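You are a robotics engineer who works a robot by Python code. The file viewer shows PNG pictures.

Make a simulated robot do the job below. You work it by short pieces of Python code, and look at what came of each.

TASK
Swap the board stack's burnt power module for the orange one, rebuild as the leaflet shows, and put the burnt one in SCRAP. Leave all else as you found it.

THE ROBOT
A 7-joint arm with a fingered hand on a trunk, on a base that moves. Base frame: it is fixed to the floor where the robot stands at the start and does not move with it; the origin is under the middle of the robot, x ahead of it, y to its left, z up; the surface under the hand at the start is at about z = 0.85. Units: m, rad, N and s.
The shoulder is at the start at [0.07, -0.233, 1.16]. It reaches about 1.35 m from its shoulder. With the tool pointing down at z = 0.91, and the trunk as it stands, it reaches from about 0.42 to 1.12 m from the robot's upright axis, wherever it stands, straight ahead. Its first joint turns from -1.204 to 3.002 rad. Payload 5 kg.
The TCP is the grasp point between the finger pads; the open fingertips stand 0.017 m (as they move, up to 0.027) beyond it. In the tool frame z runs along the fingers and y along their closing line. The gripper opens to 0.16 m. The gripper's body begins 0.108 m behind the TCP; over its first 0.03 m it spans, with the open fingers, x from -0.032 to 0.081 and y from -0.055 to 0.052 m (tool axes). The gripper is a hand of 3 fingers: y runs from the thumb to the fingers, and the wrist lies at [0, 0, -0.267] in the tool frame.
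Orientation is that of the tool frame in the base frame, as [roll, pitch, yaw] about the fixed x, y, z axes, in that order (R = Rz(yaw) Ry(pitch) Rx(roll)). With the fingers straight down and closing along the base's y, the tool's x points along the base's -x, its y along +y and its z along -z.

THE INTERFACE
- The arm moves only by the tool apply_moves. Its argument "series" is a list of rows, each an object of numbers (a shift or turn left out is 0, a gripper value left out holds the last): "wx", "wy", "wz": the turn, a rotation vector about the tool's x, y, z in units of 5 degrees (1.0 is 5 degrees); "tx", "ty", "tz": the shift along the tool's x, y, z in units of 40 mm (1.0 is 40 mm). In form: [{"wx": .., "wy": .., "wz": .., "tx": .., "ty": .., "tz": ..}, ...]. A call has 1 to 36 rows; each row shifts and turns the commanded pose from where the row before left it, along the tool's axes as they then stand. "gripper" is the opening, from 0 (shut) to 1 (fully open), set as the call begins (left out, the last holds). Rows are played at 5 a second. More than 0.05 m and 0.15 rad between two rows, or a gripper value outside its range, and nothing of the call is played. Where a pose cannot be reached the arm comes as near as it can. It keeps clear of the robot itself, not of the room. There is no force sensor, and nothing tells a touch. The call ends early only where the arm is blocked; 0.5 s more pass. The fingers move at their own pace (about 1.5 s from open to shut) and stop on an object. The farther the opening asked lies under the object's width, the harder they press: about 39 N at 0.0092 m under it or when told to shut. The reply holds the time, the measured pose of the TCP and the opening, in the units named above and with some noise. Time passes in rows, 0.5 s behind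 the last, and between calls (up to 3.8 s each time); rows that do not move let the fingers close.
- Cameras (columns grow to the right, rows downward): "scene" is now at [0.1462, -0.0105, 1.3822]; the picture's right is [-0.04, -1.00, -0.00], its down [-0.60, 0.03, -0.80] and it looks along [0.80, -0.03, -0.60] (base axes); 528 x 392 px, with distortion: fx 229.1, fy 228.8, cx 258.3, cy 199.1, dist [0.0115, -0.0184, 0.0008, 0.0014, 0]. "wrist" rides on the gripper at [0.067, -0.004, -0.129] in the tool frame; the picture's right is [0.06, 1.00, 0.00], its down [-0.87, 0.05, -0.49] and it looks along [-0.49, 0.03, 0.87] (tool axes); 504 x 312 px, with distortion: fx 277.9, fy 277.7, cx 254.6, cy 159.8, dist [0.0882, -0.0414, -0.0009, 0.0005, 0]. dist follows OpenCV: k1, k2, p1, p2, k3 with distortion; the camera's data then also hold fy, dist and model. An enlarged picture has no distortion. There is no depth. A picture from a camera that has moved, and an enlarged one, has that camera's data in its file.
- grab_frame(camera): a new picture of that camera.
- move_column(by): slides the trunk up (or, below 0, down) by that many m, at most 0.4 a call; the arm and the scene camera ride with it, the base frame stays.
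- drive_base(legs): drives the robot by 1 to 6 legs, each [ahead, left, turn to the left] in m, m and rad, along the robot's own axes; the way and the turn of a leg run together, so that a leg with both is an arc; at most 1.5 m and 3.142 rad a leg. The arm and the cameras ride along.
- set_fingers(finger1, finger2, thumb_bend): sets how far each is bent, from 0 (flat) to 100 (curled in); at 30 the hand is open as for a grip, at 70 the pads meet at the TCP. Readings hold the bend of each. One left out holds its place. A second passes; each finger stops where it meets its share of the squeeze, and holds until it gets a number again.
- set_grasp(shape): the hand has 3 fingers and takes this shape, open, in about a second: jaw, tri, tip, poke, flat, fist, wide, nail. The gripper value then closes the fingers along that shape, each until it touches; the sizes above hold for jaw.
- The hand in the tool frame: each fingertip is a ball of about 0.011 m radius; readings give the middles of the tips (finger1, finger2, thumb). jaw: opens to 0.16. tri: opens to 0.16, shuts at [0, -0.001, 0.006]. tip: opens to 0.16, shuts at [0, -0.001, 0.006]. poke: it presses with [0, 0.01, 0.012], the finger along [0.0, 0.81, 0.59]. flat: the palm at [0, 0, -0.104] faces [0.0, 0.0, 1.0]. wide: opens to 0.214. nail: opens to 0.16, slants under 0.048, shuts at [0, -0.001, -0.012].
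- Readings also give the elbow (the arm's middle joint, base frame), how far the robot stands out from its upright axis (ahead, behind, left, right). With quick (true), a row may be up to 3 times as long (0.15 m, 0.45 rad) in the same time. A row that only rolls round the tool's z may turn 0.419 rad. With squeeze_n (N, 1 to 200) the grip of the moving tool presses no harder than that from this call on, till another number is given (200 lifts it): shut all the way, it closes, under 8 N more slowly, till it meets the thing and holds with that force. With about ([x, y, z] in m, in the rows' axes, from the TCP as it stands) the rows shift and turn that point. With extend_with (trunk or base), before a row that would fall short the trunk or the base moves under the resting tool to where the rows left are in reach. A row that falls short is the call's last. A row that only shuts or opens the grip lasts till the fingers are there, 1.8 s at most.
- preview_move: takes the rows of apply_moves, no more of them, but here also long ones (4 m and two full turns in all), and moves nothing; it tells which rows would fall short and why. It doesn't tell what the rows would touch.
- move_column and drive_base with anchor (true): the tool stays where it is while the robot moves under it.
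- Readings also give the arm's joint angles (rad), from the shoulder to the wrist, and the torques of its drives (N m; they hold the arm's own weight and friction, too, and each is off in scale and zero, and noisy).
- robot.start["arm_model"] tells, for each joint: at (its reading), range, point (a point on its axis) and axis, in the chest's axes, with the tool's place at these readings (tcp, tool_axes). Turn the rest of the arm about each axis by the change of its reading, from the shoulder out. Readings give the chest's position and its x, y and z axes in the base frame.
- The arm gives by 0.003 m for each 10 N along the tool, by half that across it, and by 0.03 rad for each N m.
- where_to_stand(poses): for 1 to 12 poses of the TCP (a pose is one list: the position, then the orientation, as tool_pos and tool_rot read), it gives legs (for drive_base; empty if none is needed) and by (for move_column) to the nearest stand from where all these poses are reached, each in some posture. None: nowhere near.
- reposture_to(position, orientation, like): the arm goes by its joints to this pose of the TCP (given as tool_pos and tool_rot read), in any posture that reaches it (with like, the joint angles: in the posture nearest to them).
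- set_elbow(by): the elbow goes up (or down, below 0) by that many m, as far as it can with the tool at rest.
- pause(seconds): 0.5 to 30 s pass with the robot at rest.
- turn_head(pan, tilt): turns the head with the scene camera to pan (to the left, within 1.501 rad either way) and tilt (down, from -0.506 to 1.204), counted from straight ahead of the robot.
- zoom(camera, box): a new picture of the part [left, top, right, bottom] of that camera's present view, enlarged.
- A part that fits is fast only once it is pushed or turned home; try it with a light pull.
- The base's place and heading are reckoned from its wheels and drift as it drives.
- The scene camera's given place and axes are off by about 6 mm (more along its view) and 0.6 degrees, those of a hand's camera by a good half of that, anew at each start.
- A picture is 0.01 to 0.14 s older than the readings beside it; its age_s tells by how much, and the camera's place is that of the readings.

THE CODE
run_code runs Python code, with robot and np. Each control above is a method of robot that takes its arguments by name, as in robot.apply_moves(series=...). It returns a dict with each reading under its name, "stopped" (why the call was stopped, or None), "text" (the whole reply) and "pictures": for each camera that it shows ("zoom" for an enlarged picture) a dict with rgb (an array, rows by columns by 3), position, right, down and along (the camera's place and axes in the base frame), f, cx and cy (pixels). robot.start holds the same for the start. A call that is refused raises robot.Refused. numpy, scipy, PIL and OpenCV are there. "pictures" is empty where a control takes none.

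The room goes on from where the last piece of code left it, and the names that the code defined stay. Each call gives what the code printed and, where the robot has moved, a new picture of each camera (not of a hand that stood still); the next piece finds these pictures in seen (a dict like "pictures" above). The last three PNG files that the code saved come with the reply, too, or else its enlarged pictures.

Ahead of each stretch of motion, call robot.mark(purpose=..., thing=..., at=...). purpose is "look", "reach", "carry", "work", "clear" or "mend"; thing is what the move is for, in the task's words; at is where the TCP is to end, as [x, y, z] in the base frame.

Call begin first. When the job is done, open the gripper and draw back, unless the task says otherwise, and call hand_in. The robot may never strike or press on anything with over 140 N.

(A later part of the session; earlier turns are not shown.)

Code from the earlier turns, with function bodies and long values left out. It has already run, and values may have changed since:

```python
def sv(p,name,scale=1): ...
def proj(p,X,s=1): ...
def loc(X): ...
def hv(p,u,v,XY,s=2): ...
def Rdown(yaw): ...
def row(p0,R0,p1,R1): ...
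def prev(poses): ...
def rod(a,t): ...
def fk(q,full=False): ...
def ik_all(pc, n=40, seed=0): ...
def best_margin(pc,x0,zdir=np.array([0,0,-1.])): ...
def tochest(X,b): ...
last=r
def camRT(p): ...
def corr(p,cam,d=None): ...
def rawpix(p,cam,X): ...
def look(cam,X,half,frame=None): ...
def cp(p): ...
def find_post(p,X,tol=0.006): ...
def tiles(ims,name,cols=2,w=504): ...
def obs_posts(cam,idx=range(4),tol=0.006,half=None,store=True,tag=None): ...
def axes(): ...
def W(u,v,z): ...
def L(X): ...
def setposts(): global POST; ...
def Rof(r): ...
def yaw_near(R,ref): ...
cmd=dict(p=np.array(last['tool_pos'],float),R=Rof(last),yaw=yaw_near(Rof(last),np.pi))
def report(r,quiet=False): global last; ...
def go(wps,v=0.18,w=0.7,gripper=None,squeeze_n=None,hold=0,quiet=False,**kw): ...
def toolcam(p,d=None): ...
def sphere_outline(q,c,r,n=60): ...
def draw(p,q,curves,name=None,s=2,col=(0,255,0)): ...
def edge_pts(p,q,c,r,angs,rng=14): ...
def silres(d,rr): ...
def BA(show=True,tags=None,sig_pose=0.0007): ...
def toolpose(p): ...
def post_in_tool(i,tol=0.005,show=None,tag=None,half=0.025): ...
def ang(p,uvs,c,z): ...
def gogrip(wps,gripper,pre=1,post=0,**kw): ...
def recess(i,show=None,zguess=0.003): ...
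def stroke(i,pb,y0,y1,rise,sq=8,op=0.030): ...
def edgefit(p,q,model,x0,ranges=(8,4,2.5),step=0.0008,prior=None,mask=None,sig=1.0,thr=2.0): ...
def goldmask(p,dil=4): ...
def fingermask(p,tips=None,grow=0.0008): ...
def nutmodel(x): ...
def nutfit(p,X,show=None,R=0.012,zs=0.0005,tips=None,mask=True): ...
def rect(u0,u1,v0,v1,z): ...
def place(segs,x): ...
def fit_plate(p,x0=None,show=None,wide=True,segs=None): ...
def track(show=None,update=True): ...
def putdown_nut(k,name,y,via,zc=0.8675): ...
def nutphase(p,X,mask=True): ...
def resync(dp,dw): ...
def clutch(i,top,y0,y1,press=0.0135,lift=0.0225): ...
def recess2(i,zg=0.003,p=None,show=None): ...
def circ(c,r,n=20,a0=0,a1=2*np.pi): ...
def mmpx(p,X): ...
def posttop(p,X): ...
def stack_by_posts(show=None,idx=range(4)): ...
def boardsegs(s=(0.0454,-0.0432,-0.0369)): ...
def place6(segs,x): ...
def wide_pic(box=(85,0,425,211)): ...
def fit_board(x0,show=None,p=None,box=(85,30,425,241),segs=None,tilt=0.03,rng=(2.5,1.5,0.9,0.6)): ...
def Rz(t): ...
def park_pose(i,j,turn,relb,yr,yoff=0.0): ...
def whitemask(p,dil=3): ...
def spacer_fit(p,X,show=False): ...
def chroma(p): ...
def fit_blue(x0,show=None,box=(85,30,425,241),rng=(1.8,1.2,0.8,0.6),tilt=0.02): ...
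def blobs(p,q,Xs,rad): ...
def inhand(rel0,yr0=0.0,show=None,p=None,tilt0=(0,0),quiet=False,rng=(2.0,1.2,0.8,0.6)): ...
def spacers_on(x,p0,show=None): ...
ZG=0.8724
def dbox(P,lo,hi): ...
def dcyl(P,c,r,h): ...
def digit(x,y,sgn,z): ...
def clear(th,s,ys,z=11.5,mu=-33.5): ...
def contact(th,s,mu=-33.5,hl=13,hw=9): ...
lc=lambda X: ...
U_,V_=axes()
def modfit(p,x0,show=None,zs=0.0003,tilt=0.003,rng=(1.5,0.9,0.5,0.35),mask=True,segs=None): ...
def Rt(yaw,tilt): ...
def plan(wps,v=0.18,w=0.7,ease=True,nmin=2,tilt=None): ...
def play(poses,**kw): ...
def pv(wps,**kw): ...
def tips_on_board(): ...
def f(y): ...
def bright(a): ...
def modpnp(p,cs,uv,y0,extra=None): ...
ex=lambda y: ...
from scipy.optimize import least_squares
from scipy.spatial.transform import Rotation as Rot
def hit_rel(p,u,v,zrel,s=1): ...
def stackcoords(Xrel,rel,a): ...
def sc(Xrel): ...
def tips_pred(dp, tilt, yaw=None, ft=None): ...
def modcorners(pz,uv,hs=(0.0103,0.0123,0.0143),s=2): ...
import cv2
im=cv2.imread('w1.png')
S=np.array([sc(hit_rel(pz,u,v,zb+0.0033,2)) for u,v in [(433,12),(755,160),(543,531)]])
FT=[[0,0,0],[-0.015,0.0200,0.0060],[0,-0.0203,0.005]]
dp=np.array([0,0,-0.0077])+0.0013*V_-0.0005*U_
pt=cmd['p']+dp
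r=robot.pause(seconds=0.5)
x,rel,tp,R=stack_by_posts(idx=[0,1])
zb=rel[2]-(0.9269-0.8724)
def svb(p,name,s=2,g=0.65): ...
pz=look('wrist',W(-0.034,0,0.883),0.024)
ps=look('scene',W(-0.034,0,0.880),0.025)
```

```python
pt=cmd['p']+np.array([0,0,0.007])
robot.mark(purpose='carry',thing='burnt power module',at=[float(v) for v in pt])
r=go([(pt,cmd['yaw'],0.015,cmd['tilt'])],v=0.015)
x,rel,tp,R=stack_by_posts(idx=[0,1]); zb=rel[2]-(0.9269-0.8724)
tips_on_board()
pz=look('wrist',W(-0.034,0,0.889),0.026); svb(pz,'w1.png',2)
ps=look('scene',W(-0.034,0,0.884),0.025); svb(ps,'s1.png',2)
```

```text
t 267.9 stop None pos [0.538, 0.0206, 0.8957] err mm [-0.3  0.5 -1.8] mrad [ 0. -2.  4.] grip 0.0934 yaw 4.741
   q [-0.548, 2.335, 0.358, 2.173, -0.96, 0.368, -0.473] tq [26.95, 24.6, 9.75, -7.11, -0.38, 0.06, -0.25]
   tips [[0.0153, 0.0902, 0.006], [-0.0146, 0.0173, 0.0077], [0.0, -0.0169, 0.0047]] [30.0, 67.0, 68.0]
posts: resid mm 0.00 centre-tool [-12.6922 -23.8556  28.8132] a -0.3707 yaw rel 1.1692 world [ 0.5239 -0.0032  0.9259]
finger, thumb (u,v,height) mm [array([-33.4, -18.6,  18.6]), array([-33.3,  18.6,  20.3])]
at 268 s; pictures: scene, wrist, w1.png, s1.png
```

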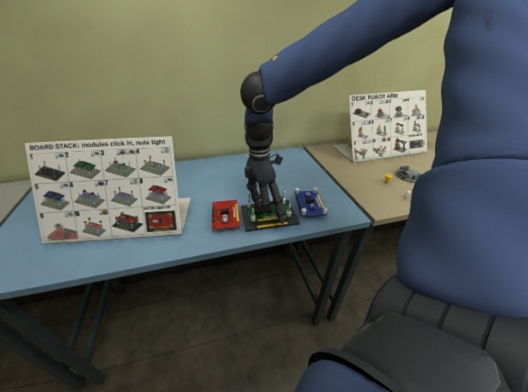

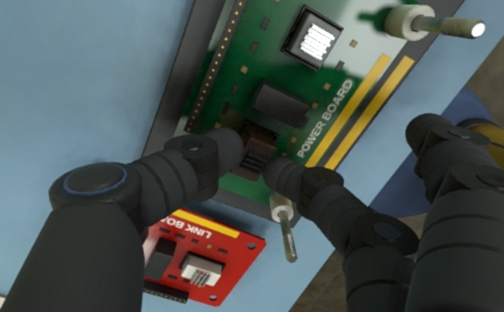

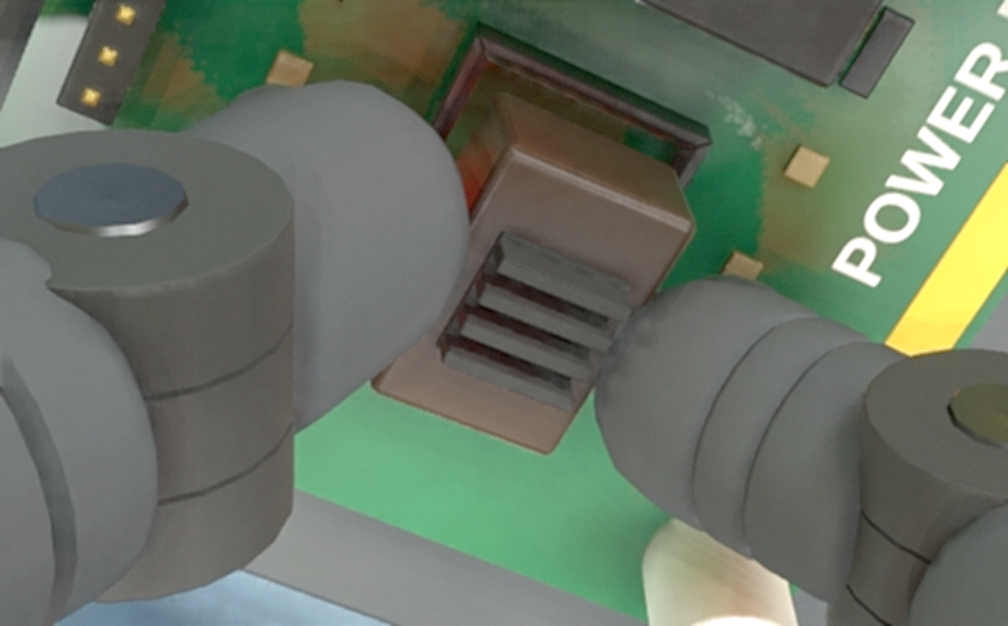

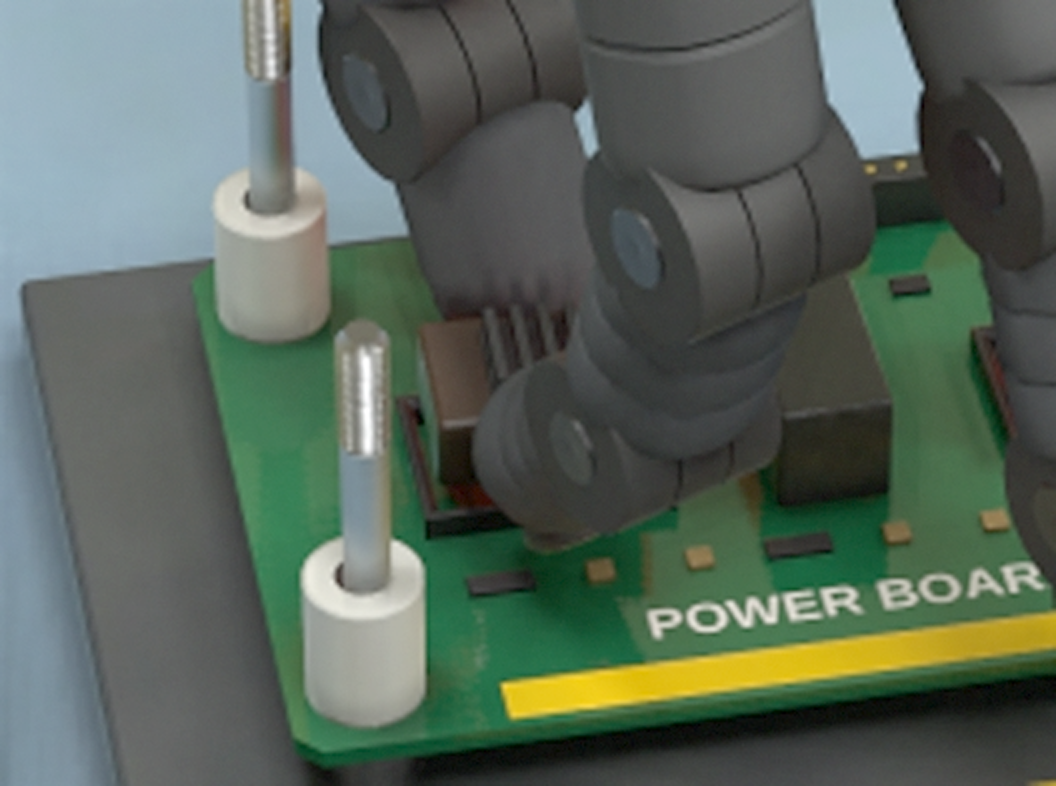

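```python
MC=np.array([[1,1],[1,-1],[-1,-1],[-1,1]])*np.array([0.01265,0.0086])
def mod_in_tool(p,uv,s=2,x0=None):
    q=cp(p); t,Rr=toolpose(p)
    def f(y):
        Rm=Rot.from_rotvec(y[3:]).as_matrix()@np.diag([1,-1,-1.])
        X=t+(Rr@(y[:3,None]+Rm@np.c_[MC,np.zeros(4)].T)).T
        return np.array([proj(q,Xi,s) for Xi in X]).ravel()-np.array(uv,float).ravel()
    sol=least_squares(f,x0 if x0 is not None else [-0.008,0,0.008,0,0,0.4],x_scale=[.001]*3+[.05]*3)
    print('mod in tool mm',(sol.x[:3]*1000).round(1),'rotvec deg',np.degrees(sol.x[3:]).round(1),'res',np.abs(sol.fun).max().round(1))
    return sol.x
ym=mod_in_tool(pz,[(512,146),(697,222),(552,457),(370,386)])
modcorners(pz,[(512,146),(697,222),(552,457),(370,386)],hs=(0.015,0.017,0.019))
p0=cmd['p'].copy()
park=W(-0.012,0.175,0.88)
wps=[(np.r_[p0[:2],0.925],4.741,0.04,-0.04),(np.r_[p0[:2],0.957],4.741,0.08,-0.04),(np.r_[(p0[:2]*0.15+park[:2]*0.85),0.957],4.45,0.12,-0.04),(np.r_[park[:2],0.93],4.4,0.10,-0.04),(np.r_[park[:2],0.878],4.4,0.08,-0.04)]
print(park); pv(wps)
```

```text
mod in tool mm [-7.3  0.5  7.4] rotvec deg [ 6.6  0.7 24.4] res 2.3
0.015 [[-22.1, 6.8, 15.0], [-21.6, -10.0, 15.0], [-47.6, -9.6, 15.0], [-47.7, 7.9, 15.0]] [-34.7  -1.2  15. ] [25.6 16.9 26.  17.5]
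0.017 [[-21.3, 7.3, 17.0], [-20.9, -9.3, 17.0], [-46.4, -8.9, 17.0], [-46.5, 8.4, 17.0]] [-33.8  -0.7  17. ] [25.3 16.6 25.6 17.3]
0.019 [[-20.5, 7.7, 19.0], [-20.1, -8.6, 19.0], [-45.3, -8.3, 19.0], [-45.4, 8.8, 19.0]] [-32.8  -0.1  19. ] [24.9 16.4 25.2 17. ]
[ 0.693  -0.0547  0.88  ]
18 every row is in reach
at 268 s; pictures: scene, wrist
```

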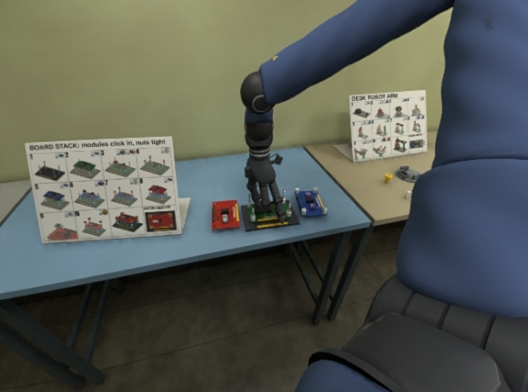

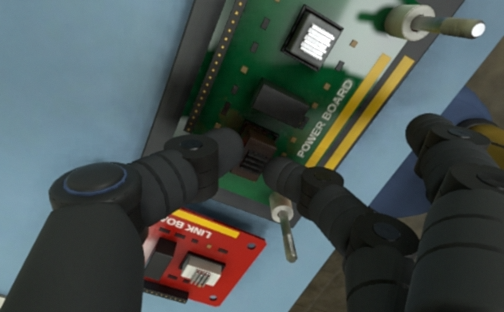

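```python
robot.mark(purpose='carry',thing='burnt power module',at=[float(park[0]),float(park[1]),0.871])
r=go(wps,v=0.12,w=0.5)
def lookrel(cam,Xtool,half):
    t=np.array(last['tool_pos']); return look(cam,cmd['p']+cmd['R']@np.array(Xtool),half)
pz=lookrel('wrist',[-0.007,0,0.010],0.026); svb(pz,'w1.png',2)
ps=lookrel('scene',[-0.007,0,0.012],0.03); svb(ps,'s1.png',2)
```

```text
t 272.0 stop None pos [0.693, -0.0542, 0.8791] err mm [-0.   0.5  1.1] mrad [-6.  0.  9.] grip 0.0934 yaw 4.400
   q [-0.761, 2.368, 0.422, 1.752, -0.995, 0.475, -0.415] tq [35.0, 22.49, 11.07, -8.11, -0.26, -0.08, -0.2]
   tips [[0.0157, 0.0899, 0.0069], [-0.0146, 0.0173, 0.0077], [0.0, -0.0169, 0.0047]] [30.0, 67.0, 68.0]
at 272 s; pictures: scene, wrist, w1.png, s1.png
```

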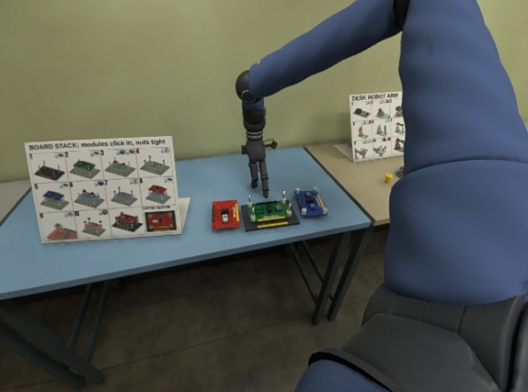

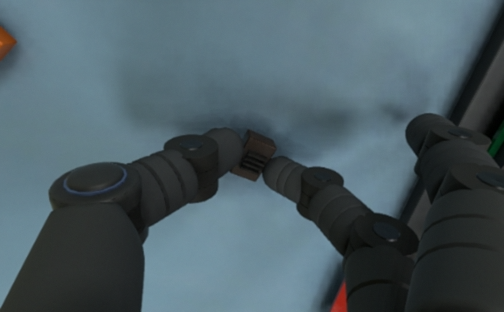

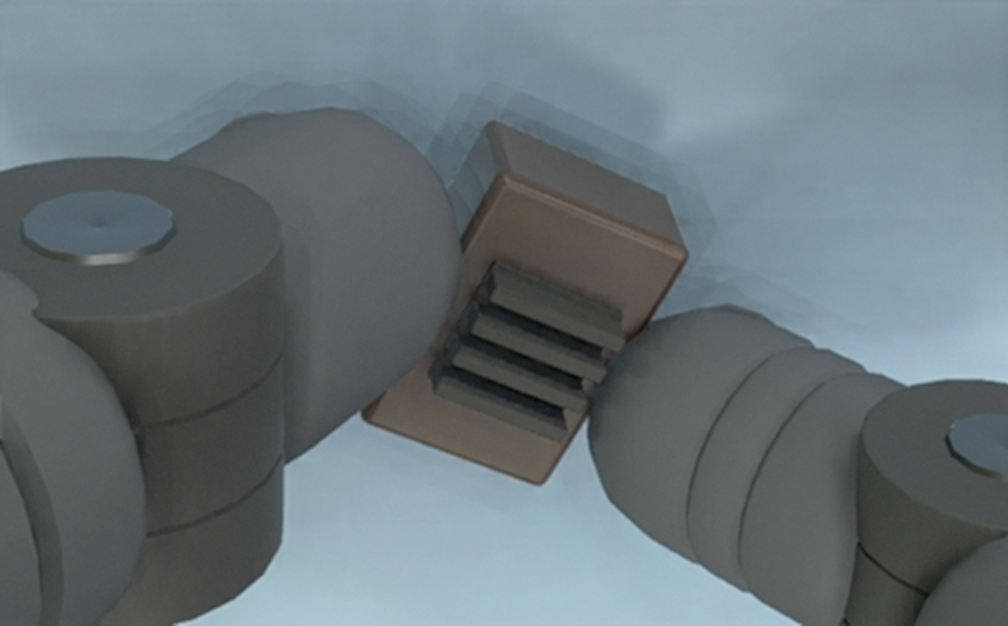

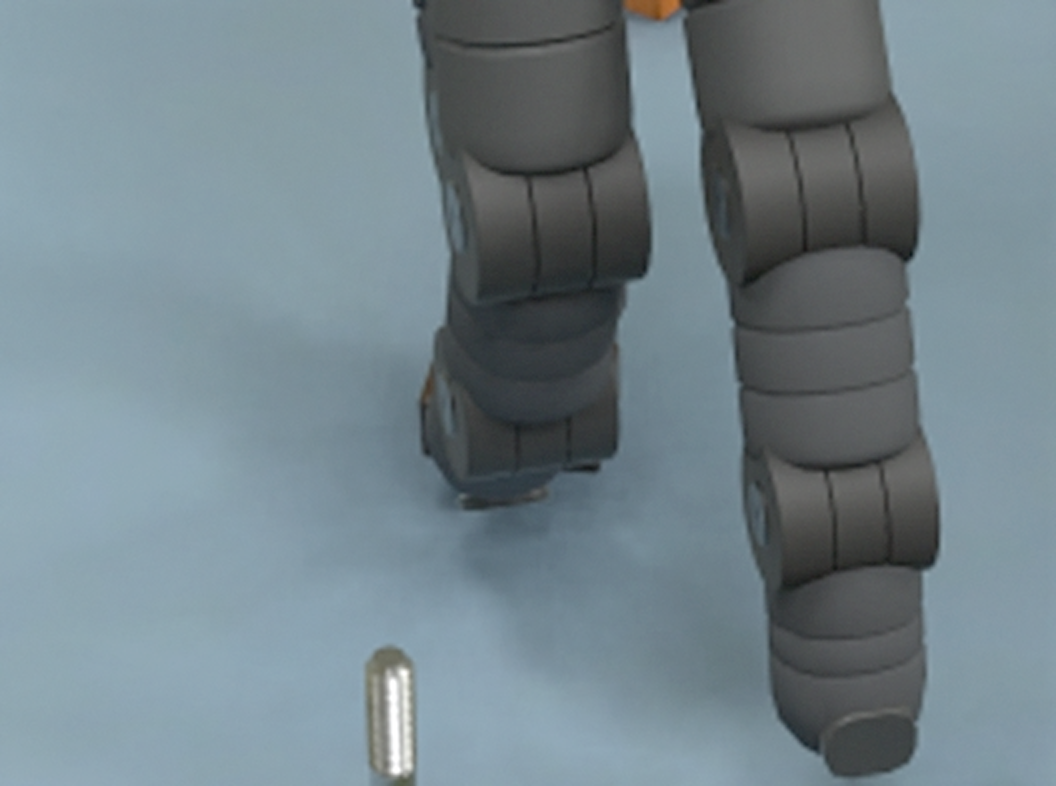

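```python
ym=mod_in_tool(pz,[(504,172),(692,253),(544,488),(359,416)])
pt=np.r_[park[:2],0.8688]
r=go([(pt,4.4,0.03,-0.04)],v=0.03)
BURNT=(cmd['p']+cmd['R']@ym[:3], 4.4)
robot.mark(purpose='clear',thing='burnt power module',at=[float(park[0]),float(park[1]),0.895])
r=robot.set_fingers(finger2=64,thumb_bend=64.5); report(r)
OR=np.array([0.8086,-0.1345]); yo=0.407+3.539+0.035
ph=OR+0.0075*np.array([np.cos(yo),np.sin(yo)])
wps=[(np.r_[park[:2],0.893],4.4,0.06,-0.04),(np.r_[0.6*park[:2]+0.4*ph,0.905],4.25,0.12,-0.04),(np.r_[ph,0.893],yo,0.12,-0.04)]
pv(wps+[(np.r_[ph,0.868],yo,0.12,-0.04)])
pz=lookrel('wrist',[-0.007,0,0.010],0.03); svb(pz,'w1.png',2)
```

```text
mod in tool mm [-7.   0.4  7. ] rotvec deg [ 5.9  1.1 24.6] res 1.5
t 272.9 stop None pos [0.6935, -0.0543, 0.8693] err mm [0.5 0.4 0.5] mrad [-7. -2.  9.] grip 0.0934 yaw 4.400
   q [-0.771, 2.367, 0.421, 1.752, -0.986, 0.466, -0.412] tq [34.72, 22.3, 10.67, -7.7, -0.3, 0.01, -0.17]
   tips [[0.0157, 0.0899, 0.0069], [-0.0146, 0.0173, 0.0077], [0.0, -0.0169, 0.0047]] [30.0, 67.0, 68.0]
t 273.8 stop None pos [0.6933, -0.0542, 0.8693] err mm [0.3 0.5 0.5] mrad [-7. -2.  9.] grip 0.1006 yaw 4.400
   q [-0.771, 2.367, 0.421, 1.752, -0.984, 0.466, -0.412] tq [34.79, 22.87, 11.07, -8.18, -0.25, 0.0, -0.23]
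   tips [[0.0157, 0.0899, 0.0069], [-0.0147, 0.0223, 0.0063], [0.0, -0.0241, 0.0044]] [30.0, 64.0, 63.0]
10 every row is in reach
at 274 s; pictures: scene, wrist, w1.png
```

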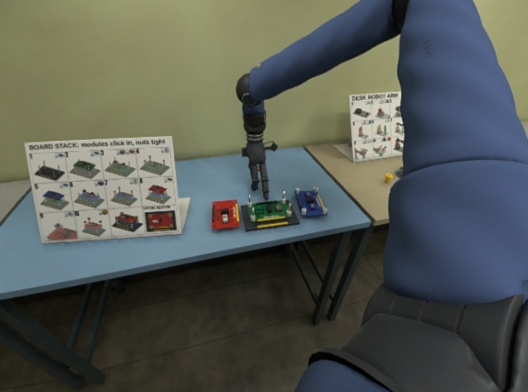

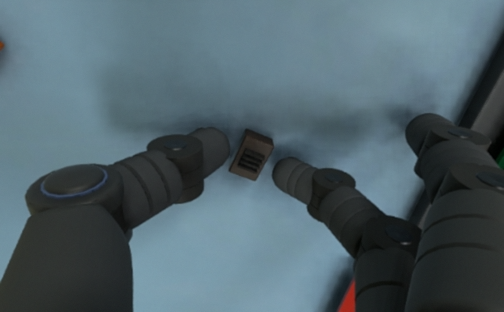

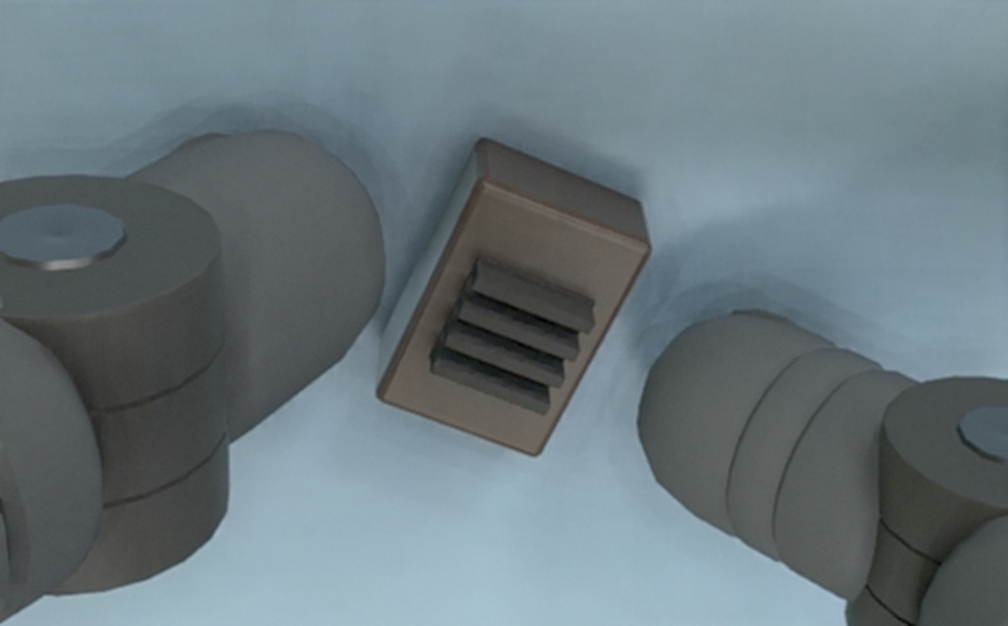

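```python
ym=mod_in_tool(pz,[(484,178),(653,247),(540,458),(375,397)])
BURNT=(cmd['p']+cmd['R']@ym[:3], 4.4); print(BURNT)
robot.mark(purpose='reach',thing='orange power module',at=[float(ph[0]),float(ph[1]),0.869])
wps[-1]=(np.r_[ph,0.888],yo,0.12,-0.04)
r=go(wps,v=0.12,w=0.6)
pz=look('wrist',np.r_[OR,0.858],0.026); svb(pz,'w1.png',2,g=0.9)
```

```text
mod in tool mm [-7.2 -0.7  8.6] rotvec deg [ 1.6 -0.5 21.1] res 1.5
(array([ 0.6956, -0.048 ,  0.8602]), 4.4)
t 276.0 stop None pos [0.8044, -0.1403, 0.8892] err mm [ 0.8 -0.2  1.2] mrad [1. 1. 2.] grip 0.1006 yaw 3.981
   q [-0.908, 2.424, 0.442, 1.351, -1.033, 0.639, -0.25] tq [41.46, 20.49, 9.53, -10.17, -0.2, 0.05, -0.29]
   tips [[0.0157, 0.0899, 0.0069], [-0.0146, 0.0233, 0.0055], [0.0, -0.0241, 0.0044]] [30.0, 64.0, 63.0]
at 276 s; pictures: scene, wrist, w1.png
```

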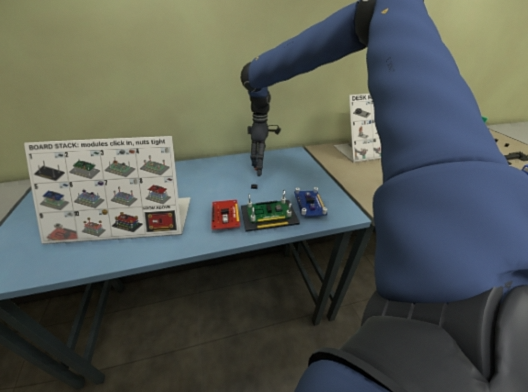

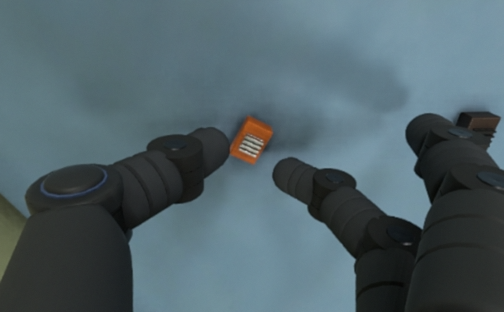

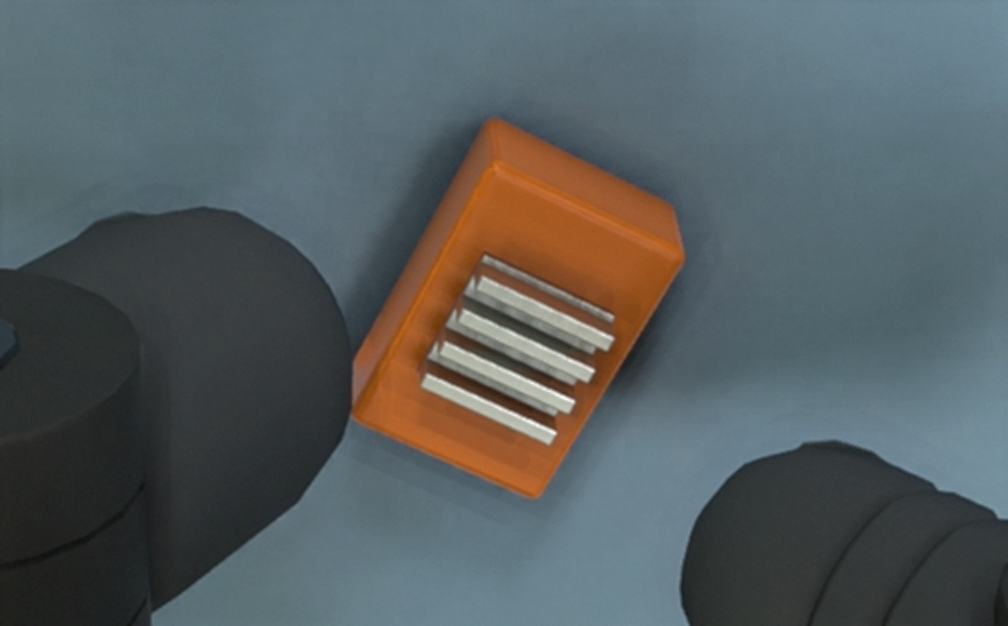

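```python
uvO=[(496,161),(686,258),(539,500),(349,415)]
yo_=mod_in_tool(pz,uvO,x0=[-0.008,0,0.028,0,0,0.4])
t,Rr=toolpose(pz)
for zr in (-0.028,-0.029,-0.030):
    P=np.array([hit_rel(pz,u,v,zr,2) for u,v in uvO])
    d=(P[0]+P[1]-P[2]-P[3]); 
    print(zr,(P.mean(0)*1000).round(1),(Rr.T@P.mean(0)*1000).round(1),(np.linalg.norm(P-np.roll(P,1,0),axis=1)*1000).round(1),np.arctan2(d[1],d[0]), np.arctan2(Rr[1,0],Rr[0,0]))
```

```text
mod in tool mm [-6.4 -0.9 27. ] rotvec deg [ 0.4  0.8 24.6] res 2.7
-0.028 [  4.5   5.3 -28. ] [-6.9 -0.9 28. ] [25.3 17.2 25.  17.8] -2.736993687995431 -2.30139767450972
-0.029 [  4.7   5.7 -29. ] [-7.4 -0.9 29. ] [25.4 17.3 25.1 17.9] -2.736993687995431 -2.30139767450972
-0.03 [  5.    6.1 -30. ] [-7.9 -0.9 30. ] [25.6 17.4 25.3 18. ] -2.736993687995429 -2.30139767450972
at 276 s; pictures: none, as the robot has not moved
```

```python
pt=np.r_[cmd['p'][:2]-0.0003*cmd['R'][:2,1],0.8672]
r=go([(pt+[0,0,0.004],yo,0.06,-0.04),(pt,yo,0.02,-0.04)],v=0.06,squeeze_n=9)
r=robot.set_fingers(finger2=71,thumb_bend=68.5); report(r)
r=robot.pause(seconds=0.5); report(r)
pz=lookrel('wrist',[-0.007,0,0.010],0.026); svb(pz,'w1.png',2,g=0.9)
ps=lookrel('scene',[-0.007,0,0.012],0.03); svb(ps,'s1.png',2)
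```

```text
t 277.2 stop None pos [0.8049, -0.1401, 0.8692] err mm [1.1 0.2 2. ] mrad [-3. -3.  3.] grip 0.1001 yaw 3.981
   q [-0.932, 2.419, 0.443, 1.354, -1.009, 0.618, -0.237] tq [39.14, 19.42, 8.43, -9.18, -0.19, 0.02, -0.18]
   tips [[0.015, 0.0898, 0.0065], [-0.0146, 0.0233, 0.0055], [0.0, -0.0241, 0.0044]] [30.0, 64.0, 64.0]
t 278.5 stop None pos [0.8048, -0.1403, 0.8693] err mm [ 1.  -0.   2.1] mrad [-1. -5.  3.] grip 0.092 yaw 3.981
   q [-0.932, 2.419, 0.445, 1.353, -1.009, 0.62, -0.239] tq [37.67, 18.66, 8.07, -8.98, -0.35, -0.03, -0.16]
   tips [[0.015, 0.0898, 0.0065], [-0.0149, 0.0154, 0.0063], [0.0, -0.0155, 0.0044]] [30.0, 67.0, 68.0]
t 279.0 stop None pos [0.8043, -0.1402, 0.8691] err mm [0.5 0.1 1.9] mrad [-0. -5.  4.] grip 0.0934 yaw 3.981
   q [-0.932, 2.419, 0.445, 1.353, -1.009, 0.62, -0.239] tq [38.65, 19.6, 8.0, -9.27, -0.19, -0.27, -0.18]
   tips [[0.015, 0.0898, 0.0065], [-0.015, 0.0148, 0.0071], [0.0001, -0.0173, 0.0051]] [30.0, 67.0, 68.0]
at 279 s; pictures: scene, wrist, w1.png, s1.png
```

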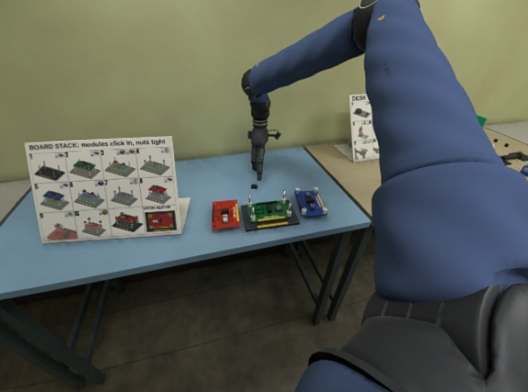

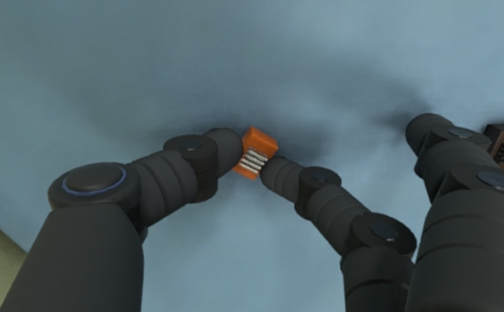

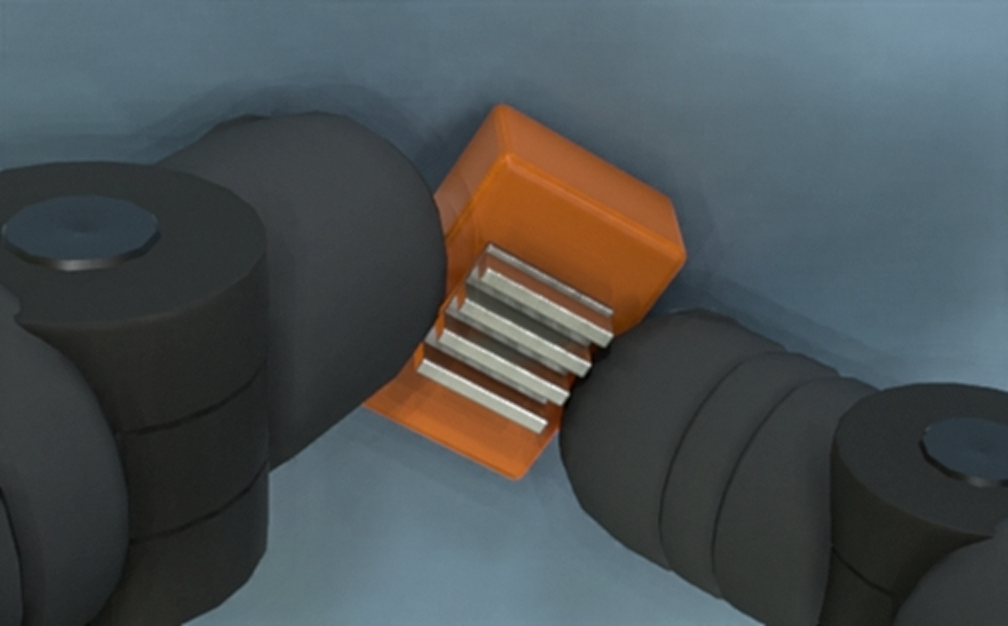

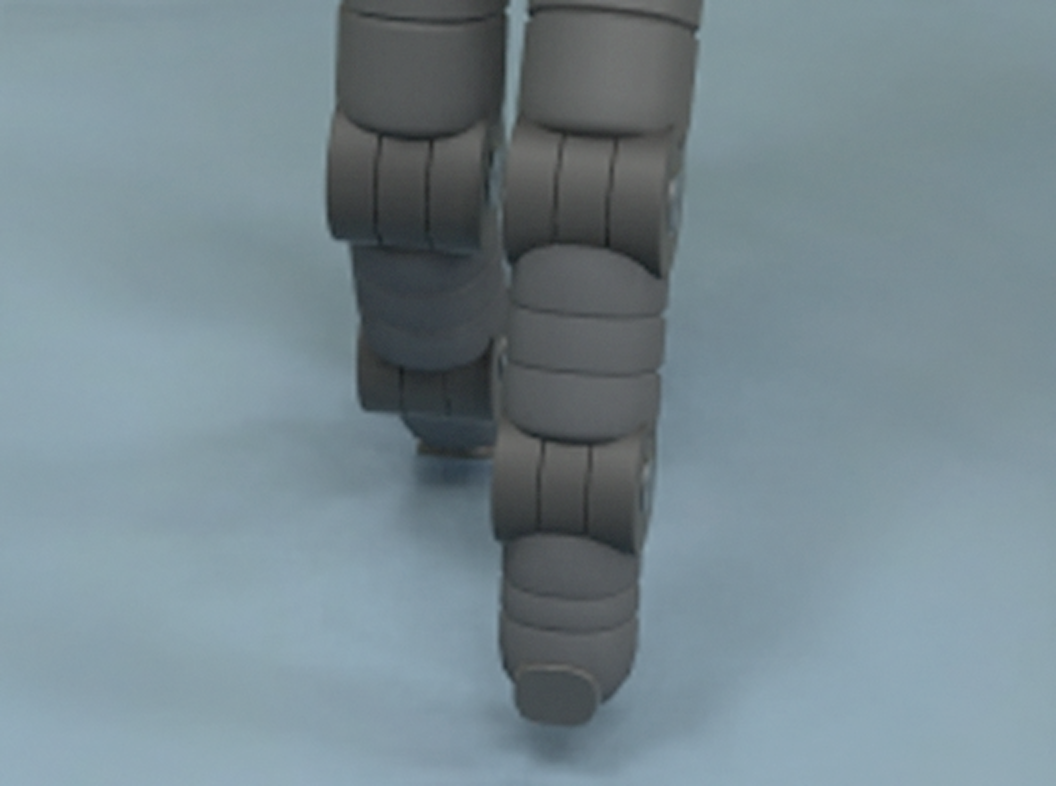

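```python
ym0=mod_in_tool(pz,[(507,153),(689,259),(521,482),(337,391)])
pt=cmd['p']+[0,0,0.015]
robot.mark(purpose='carry',thing='orange power module',at=[0.538,0.020,0.890])
r=go([(pt,yo,0.04,-0.04)],v=0.04)
pz=lookrel('wrist',[-0.007,0,0.010],0.026); svb(pz,'w1.png',2,g=0.9)
```

```text
mod in tool mm [-5.   0.2  5.9] rotvec deg [ 1.6  1.7 28.8] res 2.9
t 280.0 stop None pos [0.806, -0.1403, 0.8838] err mm [ 2.2 -0.   1.6] mrad [-0. -5.  4.] grip 0.0926 yaw 3.981
   q [-0.915, 2.426, 0.438, 1.351, -1.021, 0.634, -0.244] tq [40.85, 21.3, 9.38, -10.77, -0.27, 0.06, -0.23]
   tips [[0.015, 0.0898, 0.0065], [-0.0151, 0.0151, 0.0081], [0.0005, -0.0158, 0.0045]] [30.0, 67.0, 68.0]
at 280 s; pictures: scene, wrist, w1.png
```

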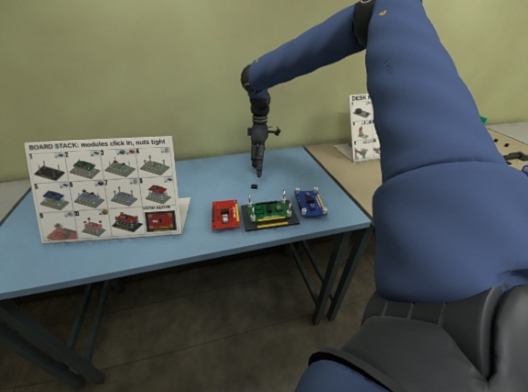

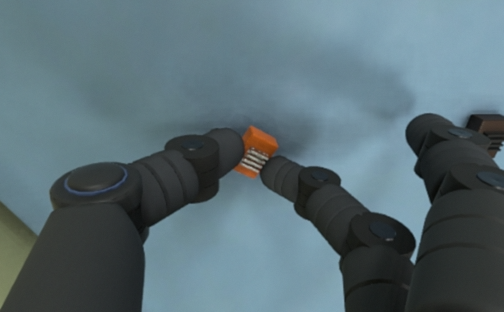

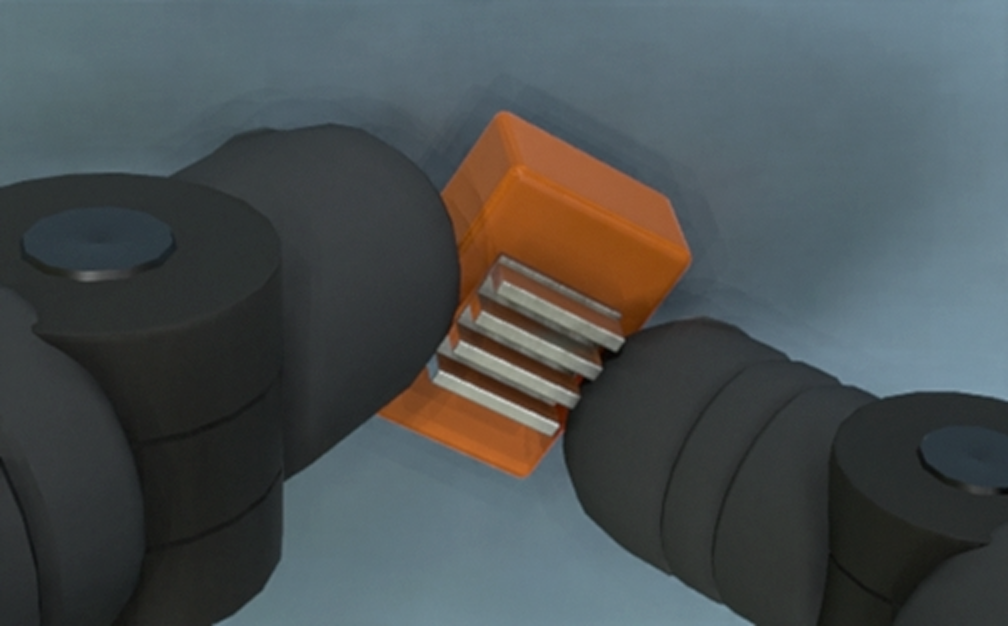

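```python
HX,HY,HH=0.01265,0.0086,0.0102
def modfit2(p,pts,lines=(),s=2,x0=None,show=None,inset=0.0002):
    q=cp(p); t,Rr=toolpose(p)
    def P(y,X):
        Rm=Rot.from_rotvec(y[3:]).as_matrix()@np.diag([1,-1,-1.])
        return np.array(proj(q,t+Rr@(y[:3]+Rm@np.array(X)),s)).ravel()[:2]
    def c(sx,sy,b): return [sx*(HX-inset),sy*(HY-inset),-HH+inset if b else -inset]
    def f(y):
        o=[]
        for k,uv in pts: o+=list(P(y,c(*k))-uv)
        for k1,k2,uv in lines:
            a=P(y,c(*k1)); b=P(y,c(*k2)); d=(b-a)/np.linalg.norm(b-a); o.append(d[0]*(uv[1]-a[1])-d[1]*(uv[0]-a[0]))
        return np.array(o)
    sol=least_squares(f,x0 if x0 is not None else [-0.008,0,0.008,0,0,0.4],x_scale=[.001]*3+[.05]*3)
    y=sol.x; Rm=Rot.from_rotvec(y[3:]).as_matrix()@np.diag([1,-1,-1.])
    print('top centre in tool',(y[:3]*1000).round(1),'bottom',((y[:3]-HH*Rm[:,2])*1000).round(1),'rotvec deg',np.degrees(y[3:]).round(1),'res',np.abs(sol.fun).max().round(1))
    if show:
        im=cv2.resize(p['rgb'],None,fx=s,fy=s,interpolation=cv2.INTER_CUBIC)[:,:,::-1].copy()
        C=[(1,1),(1,-1),(-1,-1),(-1,1)]
        for i in range(4):
            for k1,k2 in (((*C[i],0),(*C[(i+1)%4],0)),((*C[i],1),(*C[(i+1)%4],1)),((*C[i],0),(*C[i],1))):
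                cv2.line(im,tuple(int(v) for v in P(y,c(*k1))),tuple(int(v) for v in P(y,c(*k2))),(0,255,0),1)
        cv2.imwrite(show,im)
    return y,Rm
ym,Rm=modfit2(pz,[((1,1,0),(518,166)),((1,-1,0),(693,262)),((-1,-1,0),(528,478)),((1,1,1),(503,109)),((1,-1,1),(670,196))],[((-1,-1,0),(-1,1,0),(378,412)),((1,1,0),(-1,1,0),(458,250)),((1,1,1),(-1,1,1),(441,193))],show='m.png')
print('module axes in world',cmd['R']@Rm)
```

```text
top centre in tool [-4.6  0.6  5.9] bottom [-3.8 -0.6 16. ] rotvec deg [ 8.3  2.9 28.9] res 4.0
module axes in world [[-0.9443  0.3289 -0.0084]
 [-0.3275 -0.9373  0.1192]
 [ 0.0313  0.1153  0.9928]]
at 280 s; pictures: m.png
```

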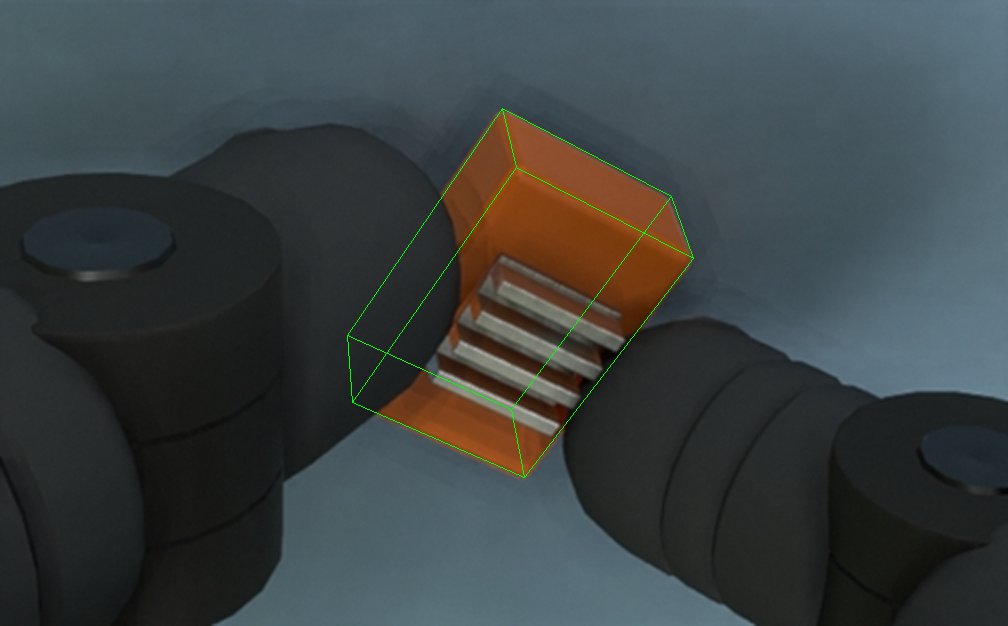

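```python
cam=np.array([0.067,-0.004,-0.129])
def rescale(y,Rm,k):
    top=cam+(y[:3]-cam)*k
    return top, top-HH*Rm[:,2]
top,bot=rescale(ym,Rm,1.0135); print(top*1000,bot*1000)
SOCK=np.array([-0.0340,-0.0002])
def plan_ins(yaw,tilt,hb=0.002,du=0,dv=0,ft=None):
    Rn=Rt(yaw,tilt); M=Rn@Rm
    tcp=W(SOCK[0]+du,SOCK[1]+dv,ZG+hb)-Rn@bot
    ax=M[:,0]; ang=np.degrees(np.arctan2(ax@V_,ax@U_)); ang=(ang+90)%180-90
    ft=np.array([[0.015,0.09,0.0065],[-0.015,0.015,0.007],[0,-0.0163,0.0048]])
    T=[(L(tcp+Rn@f)-[0,0,ZG])*1000 for f in ft]
    o=[]
    for (u,v) in ((-0.06,0.035),(-0.06,-0.035)):
        o.append([(Rn.T@(W(u,v,z)-tcp)*1000).round(1).tolist() for z in (0.90,0.9269)])
    print('yaw %.3f tilt %.2f  mod yaw err %.1f lean u %.1f v %.1f'%(yaw,tilt,ang,np.degrees(M[:,2]@U_),np.degrees(M[:,2]@V_)),'tips',[t.round(1).tolist() for t in T],'BL,FL in tool',o)
    return tcp
for yaw in (1.705,1.67):
  for tl in (-0.04,-0.10,-0.14): tcp=plan_ins(yaw,tl)
print(tcp)
```

```text
[-5.5703  0.6944  7.7323] [-4.723  -0.5857 17.8161]
yaw 1.705 tilt -0.04  mod yaw err -0.1 lean u 1.8 v 6.6 tips [[-94.7, 69.2, 16.9], [-32.3, 18.0, 13.4], [-30.3, -16.7, 14.4]] BL,FL in tool [[[1.1, 43.8, -6.0], [1.1, 44.9, -32.9]], [[34.8, -17.5, -8.5], [34.8, -16.4, -35.4]]]
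yaw 1.705 tilt -0.10  mod yaw err 0.0 lean u 3.4 v 3.6 tips [[-94.2, 68.3, 22.3], [-32.0, 17.4, 14.3], [-30.0, -17.3, 13.4]] BL,FL in tool [[[1.1, 45.1, -3.3], [1.1, 47.8, -30.1]], [[34.8, -15.9, -9.4], [34.8, -13.2, -36.2]]]
yaw 1.705 tilt -0.14  mod yaw err 0.1 lean u 4.5 v 1.6 tips [[-93.8, 67.5, 25.8], [-31.7, 17.0, 14.9], [-29.8, -17.7, 12.7]] BL,FL in tool [[[1.1, 45.9, -1.5], [1.1, 49.7, -28.1]], [[34.8, -14.8, -10.0], [34.8, -11.0, -36.7]]]
yaw 1.670 tilt -0.04  mod yaw err -2.1 lean u 2.0 v 6.5 tips [[-92.2, 71.3, 16.9], [-31.7, 17.9, 13.4], [-30.9, -16.8, 14.4]] BL,FL in tool [[[2.6, 43.5, -6.0], [2.6, 44.6, -32.9]], [[34.2, -18.9, -8.5], [34.2, -17.8, -35.4]]]
yaw 1.670 tilt -0.10  mod yaw err -2.0 lean u 3.6 v 3.5 tips [[-91.8, 70.3, 22.3], [-31.3, 17.3, 14.3], [-30.6, -17.4, 13.4]] BL,FL in tool [[[2.6, 44.9, -3.3], [2.6, 47.6, -30.1]], [[34.2, -17.3, -9.6], [34.2, -14.6, -36.4]]]
yaw 1.670 tilt -0.14  mod yaw err -1.9 lean u 4.6 v 1.4 tips [[-91.4, 69.5, 25.8], [-31.1, 16.9, 14.9], [-30.4, -17.8, 12.7]] BL,FL in tool [[[2.6, 45.7, -1.5], [2.6, 49.5, -28.1]], [[34.2, -16.1, -10.2], [34.2, -12.4, -36.9]]]
[0.5352 0.0335 0.8921]
at 280 s; pictures: none, as the robot has not moved
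```

```python
YI=1.69
tcp=plan_ins(YI,-0.10)
p0=cmd['p'].copy()
wps=[(np.r_[p0[:2],0.90],3.9,0.06,-0.04),(np.r_[0.75*p0[:2]+0.25*tcp[:2],0.945],3.3,0.12,-0.06),(np.r_[0.45*p0[:2]+0.55*tcp[:2],0.962],2.6,0.12,-0.08),(np.r_[tcp[:2],0.957],YI,0.12,-0.10)]
pv(wps+[(tcp,YI,0.1,-0.10)])
robot.mark(purpose='carry',thing='orange power module',at=[float(v) for v in tcp])
r=go(wps,v=0.12,w=0.6)
x,rel,tp,R=stack_by_posts(show='posts.png')
pz=lookrel('wrist',[-0.007,0,0.010],0.026); svb(pz,'w1.png',2,g=0.9)
```

```text
yaw 1.690 tilt -0.10  mod yaw err -0.9 lean u 3.5 v 3.6 tips [[-93.2, 69.2, 22.3], [-31.7, 17.4, 14.3], [-30.2, -17.4, 13.4]] BL,FL in tool [[[1.7, 45.0, -3.3], [1.7, 47.7, -30.1]], [[34.6, -16.5, -9.5], [34.6, -13.8, -36.3]]]
22 every row is in reach
t 284.7 stop None pos [0.5368, 0.033, 0.9573] err mm [ 1.  -0.5  0.3] mrad [-4. -1.  2.] grip 0.0921 yaw 1.690
   q [-0.572, 2.129, 0.677, 2.246, -1.239, 0.281, 2.597] tq [22.57, 26.81, 11.7, -6.96, 0.08, -0.2, -0.22]
   tips [[0.015, 0.0895, 0.0073], [-0.0151, 0.0075, 0.0049], [0.0003, -0.0149, 0.0055]] [30.0, 71.0, 68.0]
posts: resid mm 1.19 centre-tool [-10.2435 -36.7886 -30.6705] a -0.3593 yaw rel 1.0890 world [ 0.5249 -0.0036  0.9272]
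at 285 s; pictures: scene, wrist, posts.png, w1.png
```

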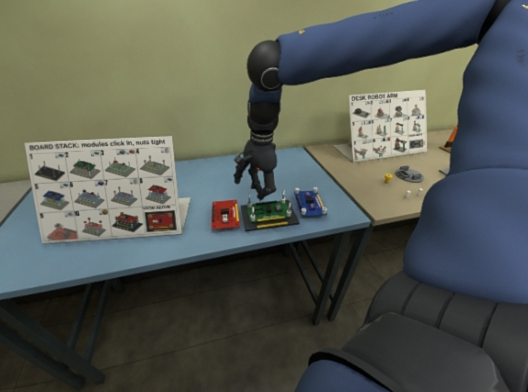

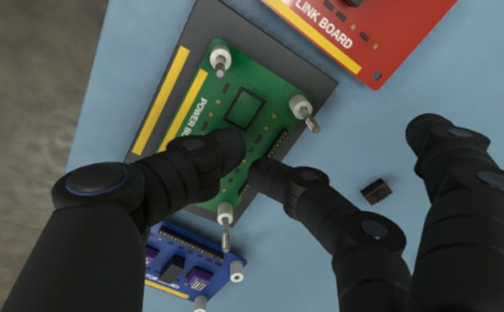

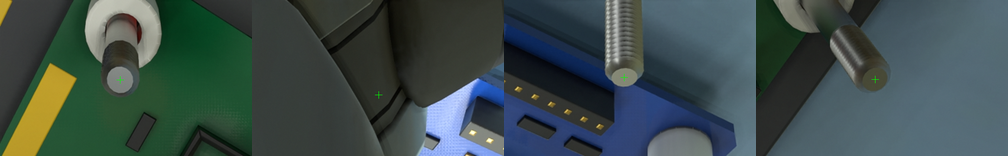

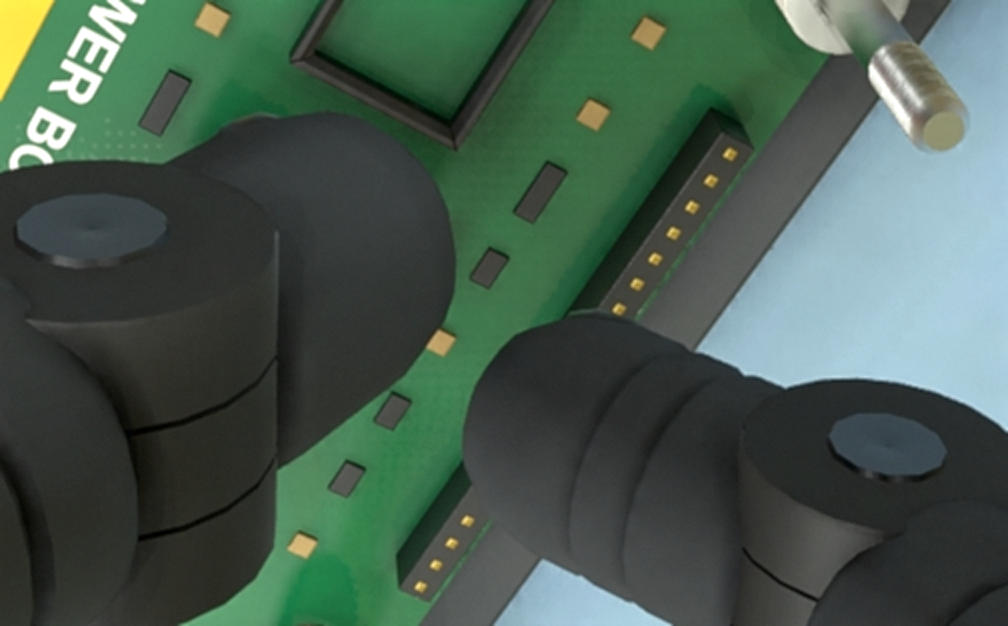

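```python
ps=look('scene',np.array([0.72,-0.09,0.86]),0.16); sv(ps,'s1.png',2)
r=robot.grab_frame(camera='wrist'); sv(r['pictures']['wrist'],'w0.png',2)
r=robot.grab_frame(camera='scene'); sv(r['pictures']['scene'],'s0.png',2)
```

```text
at 285 s; pictures: s1.png, w0.png, s0.png
```

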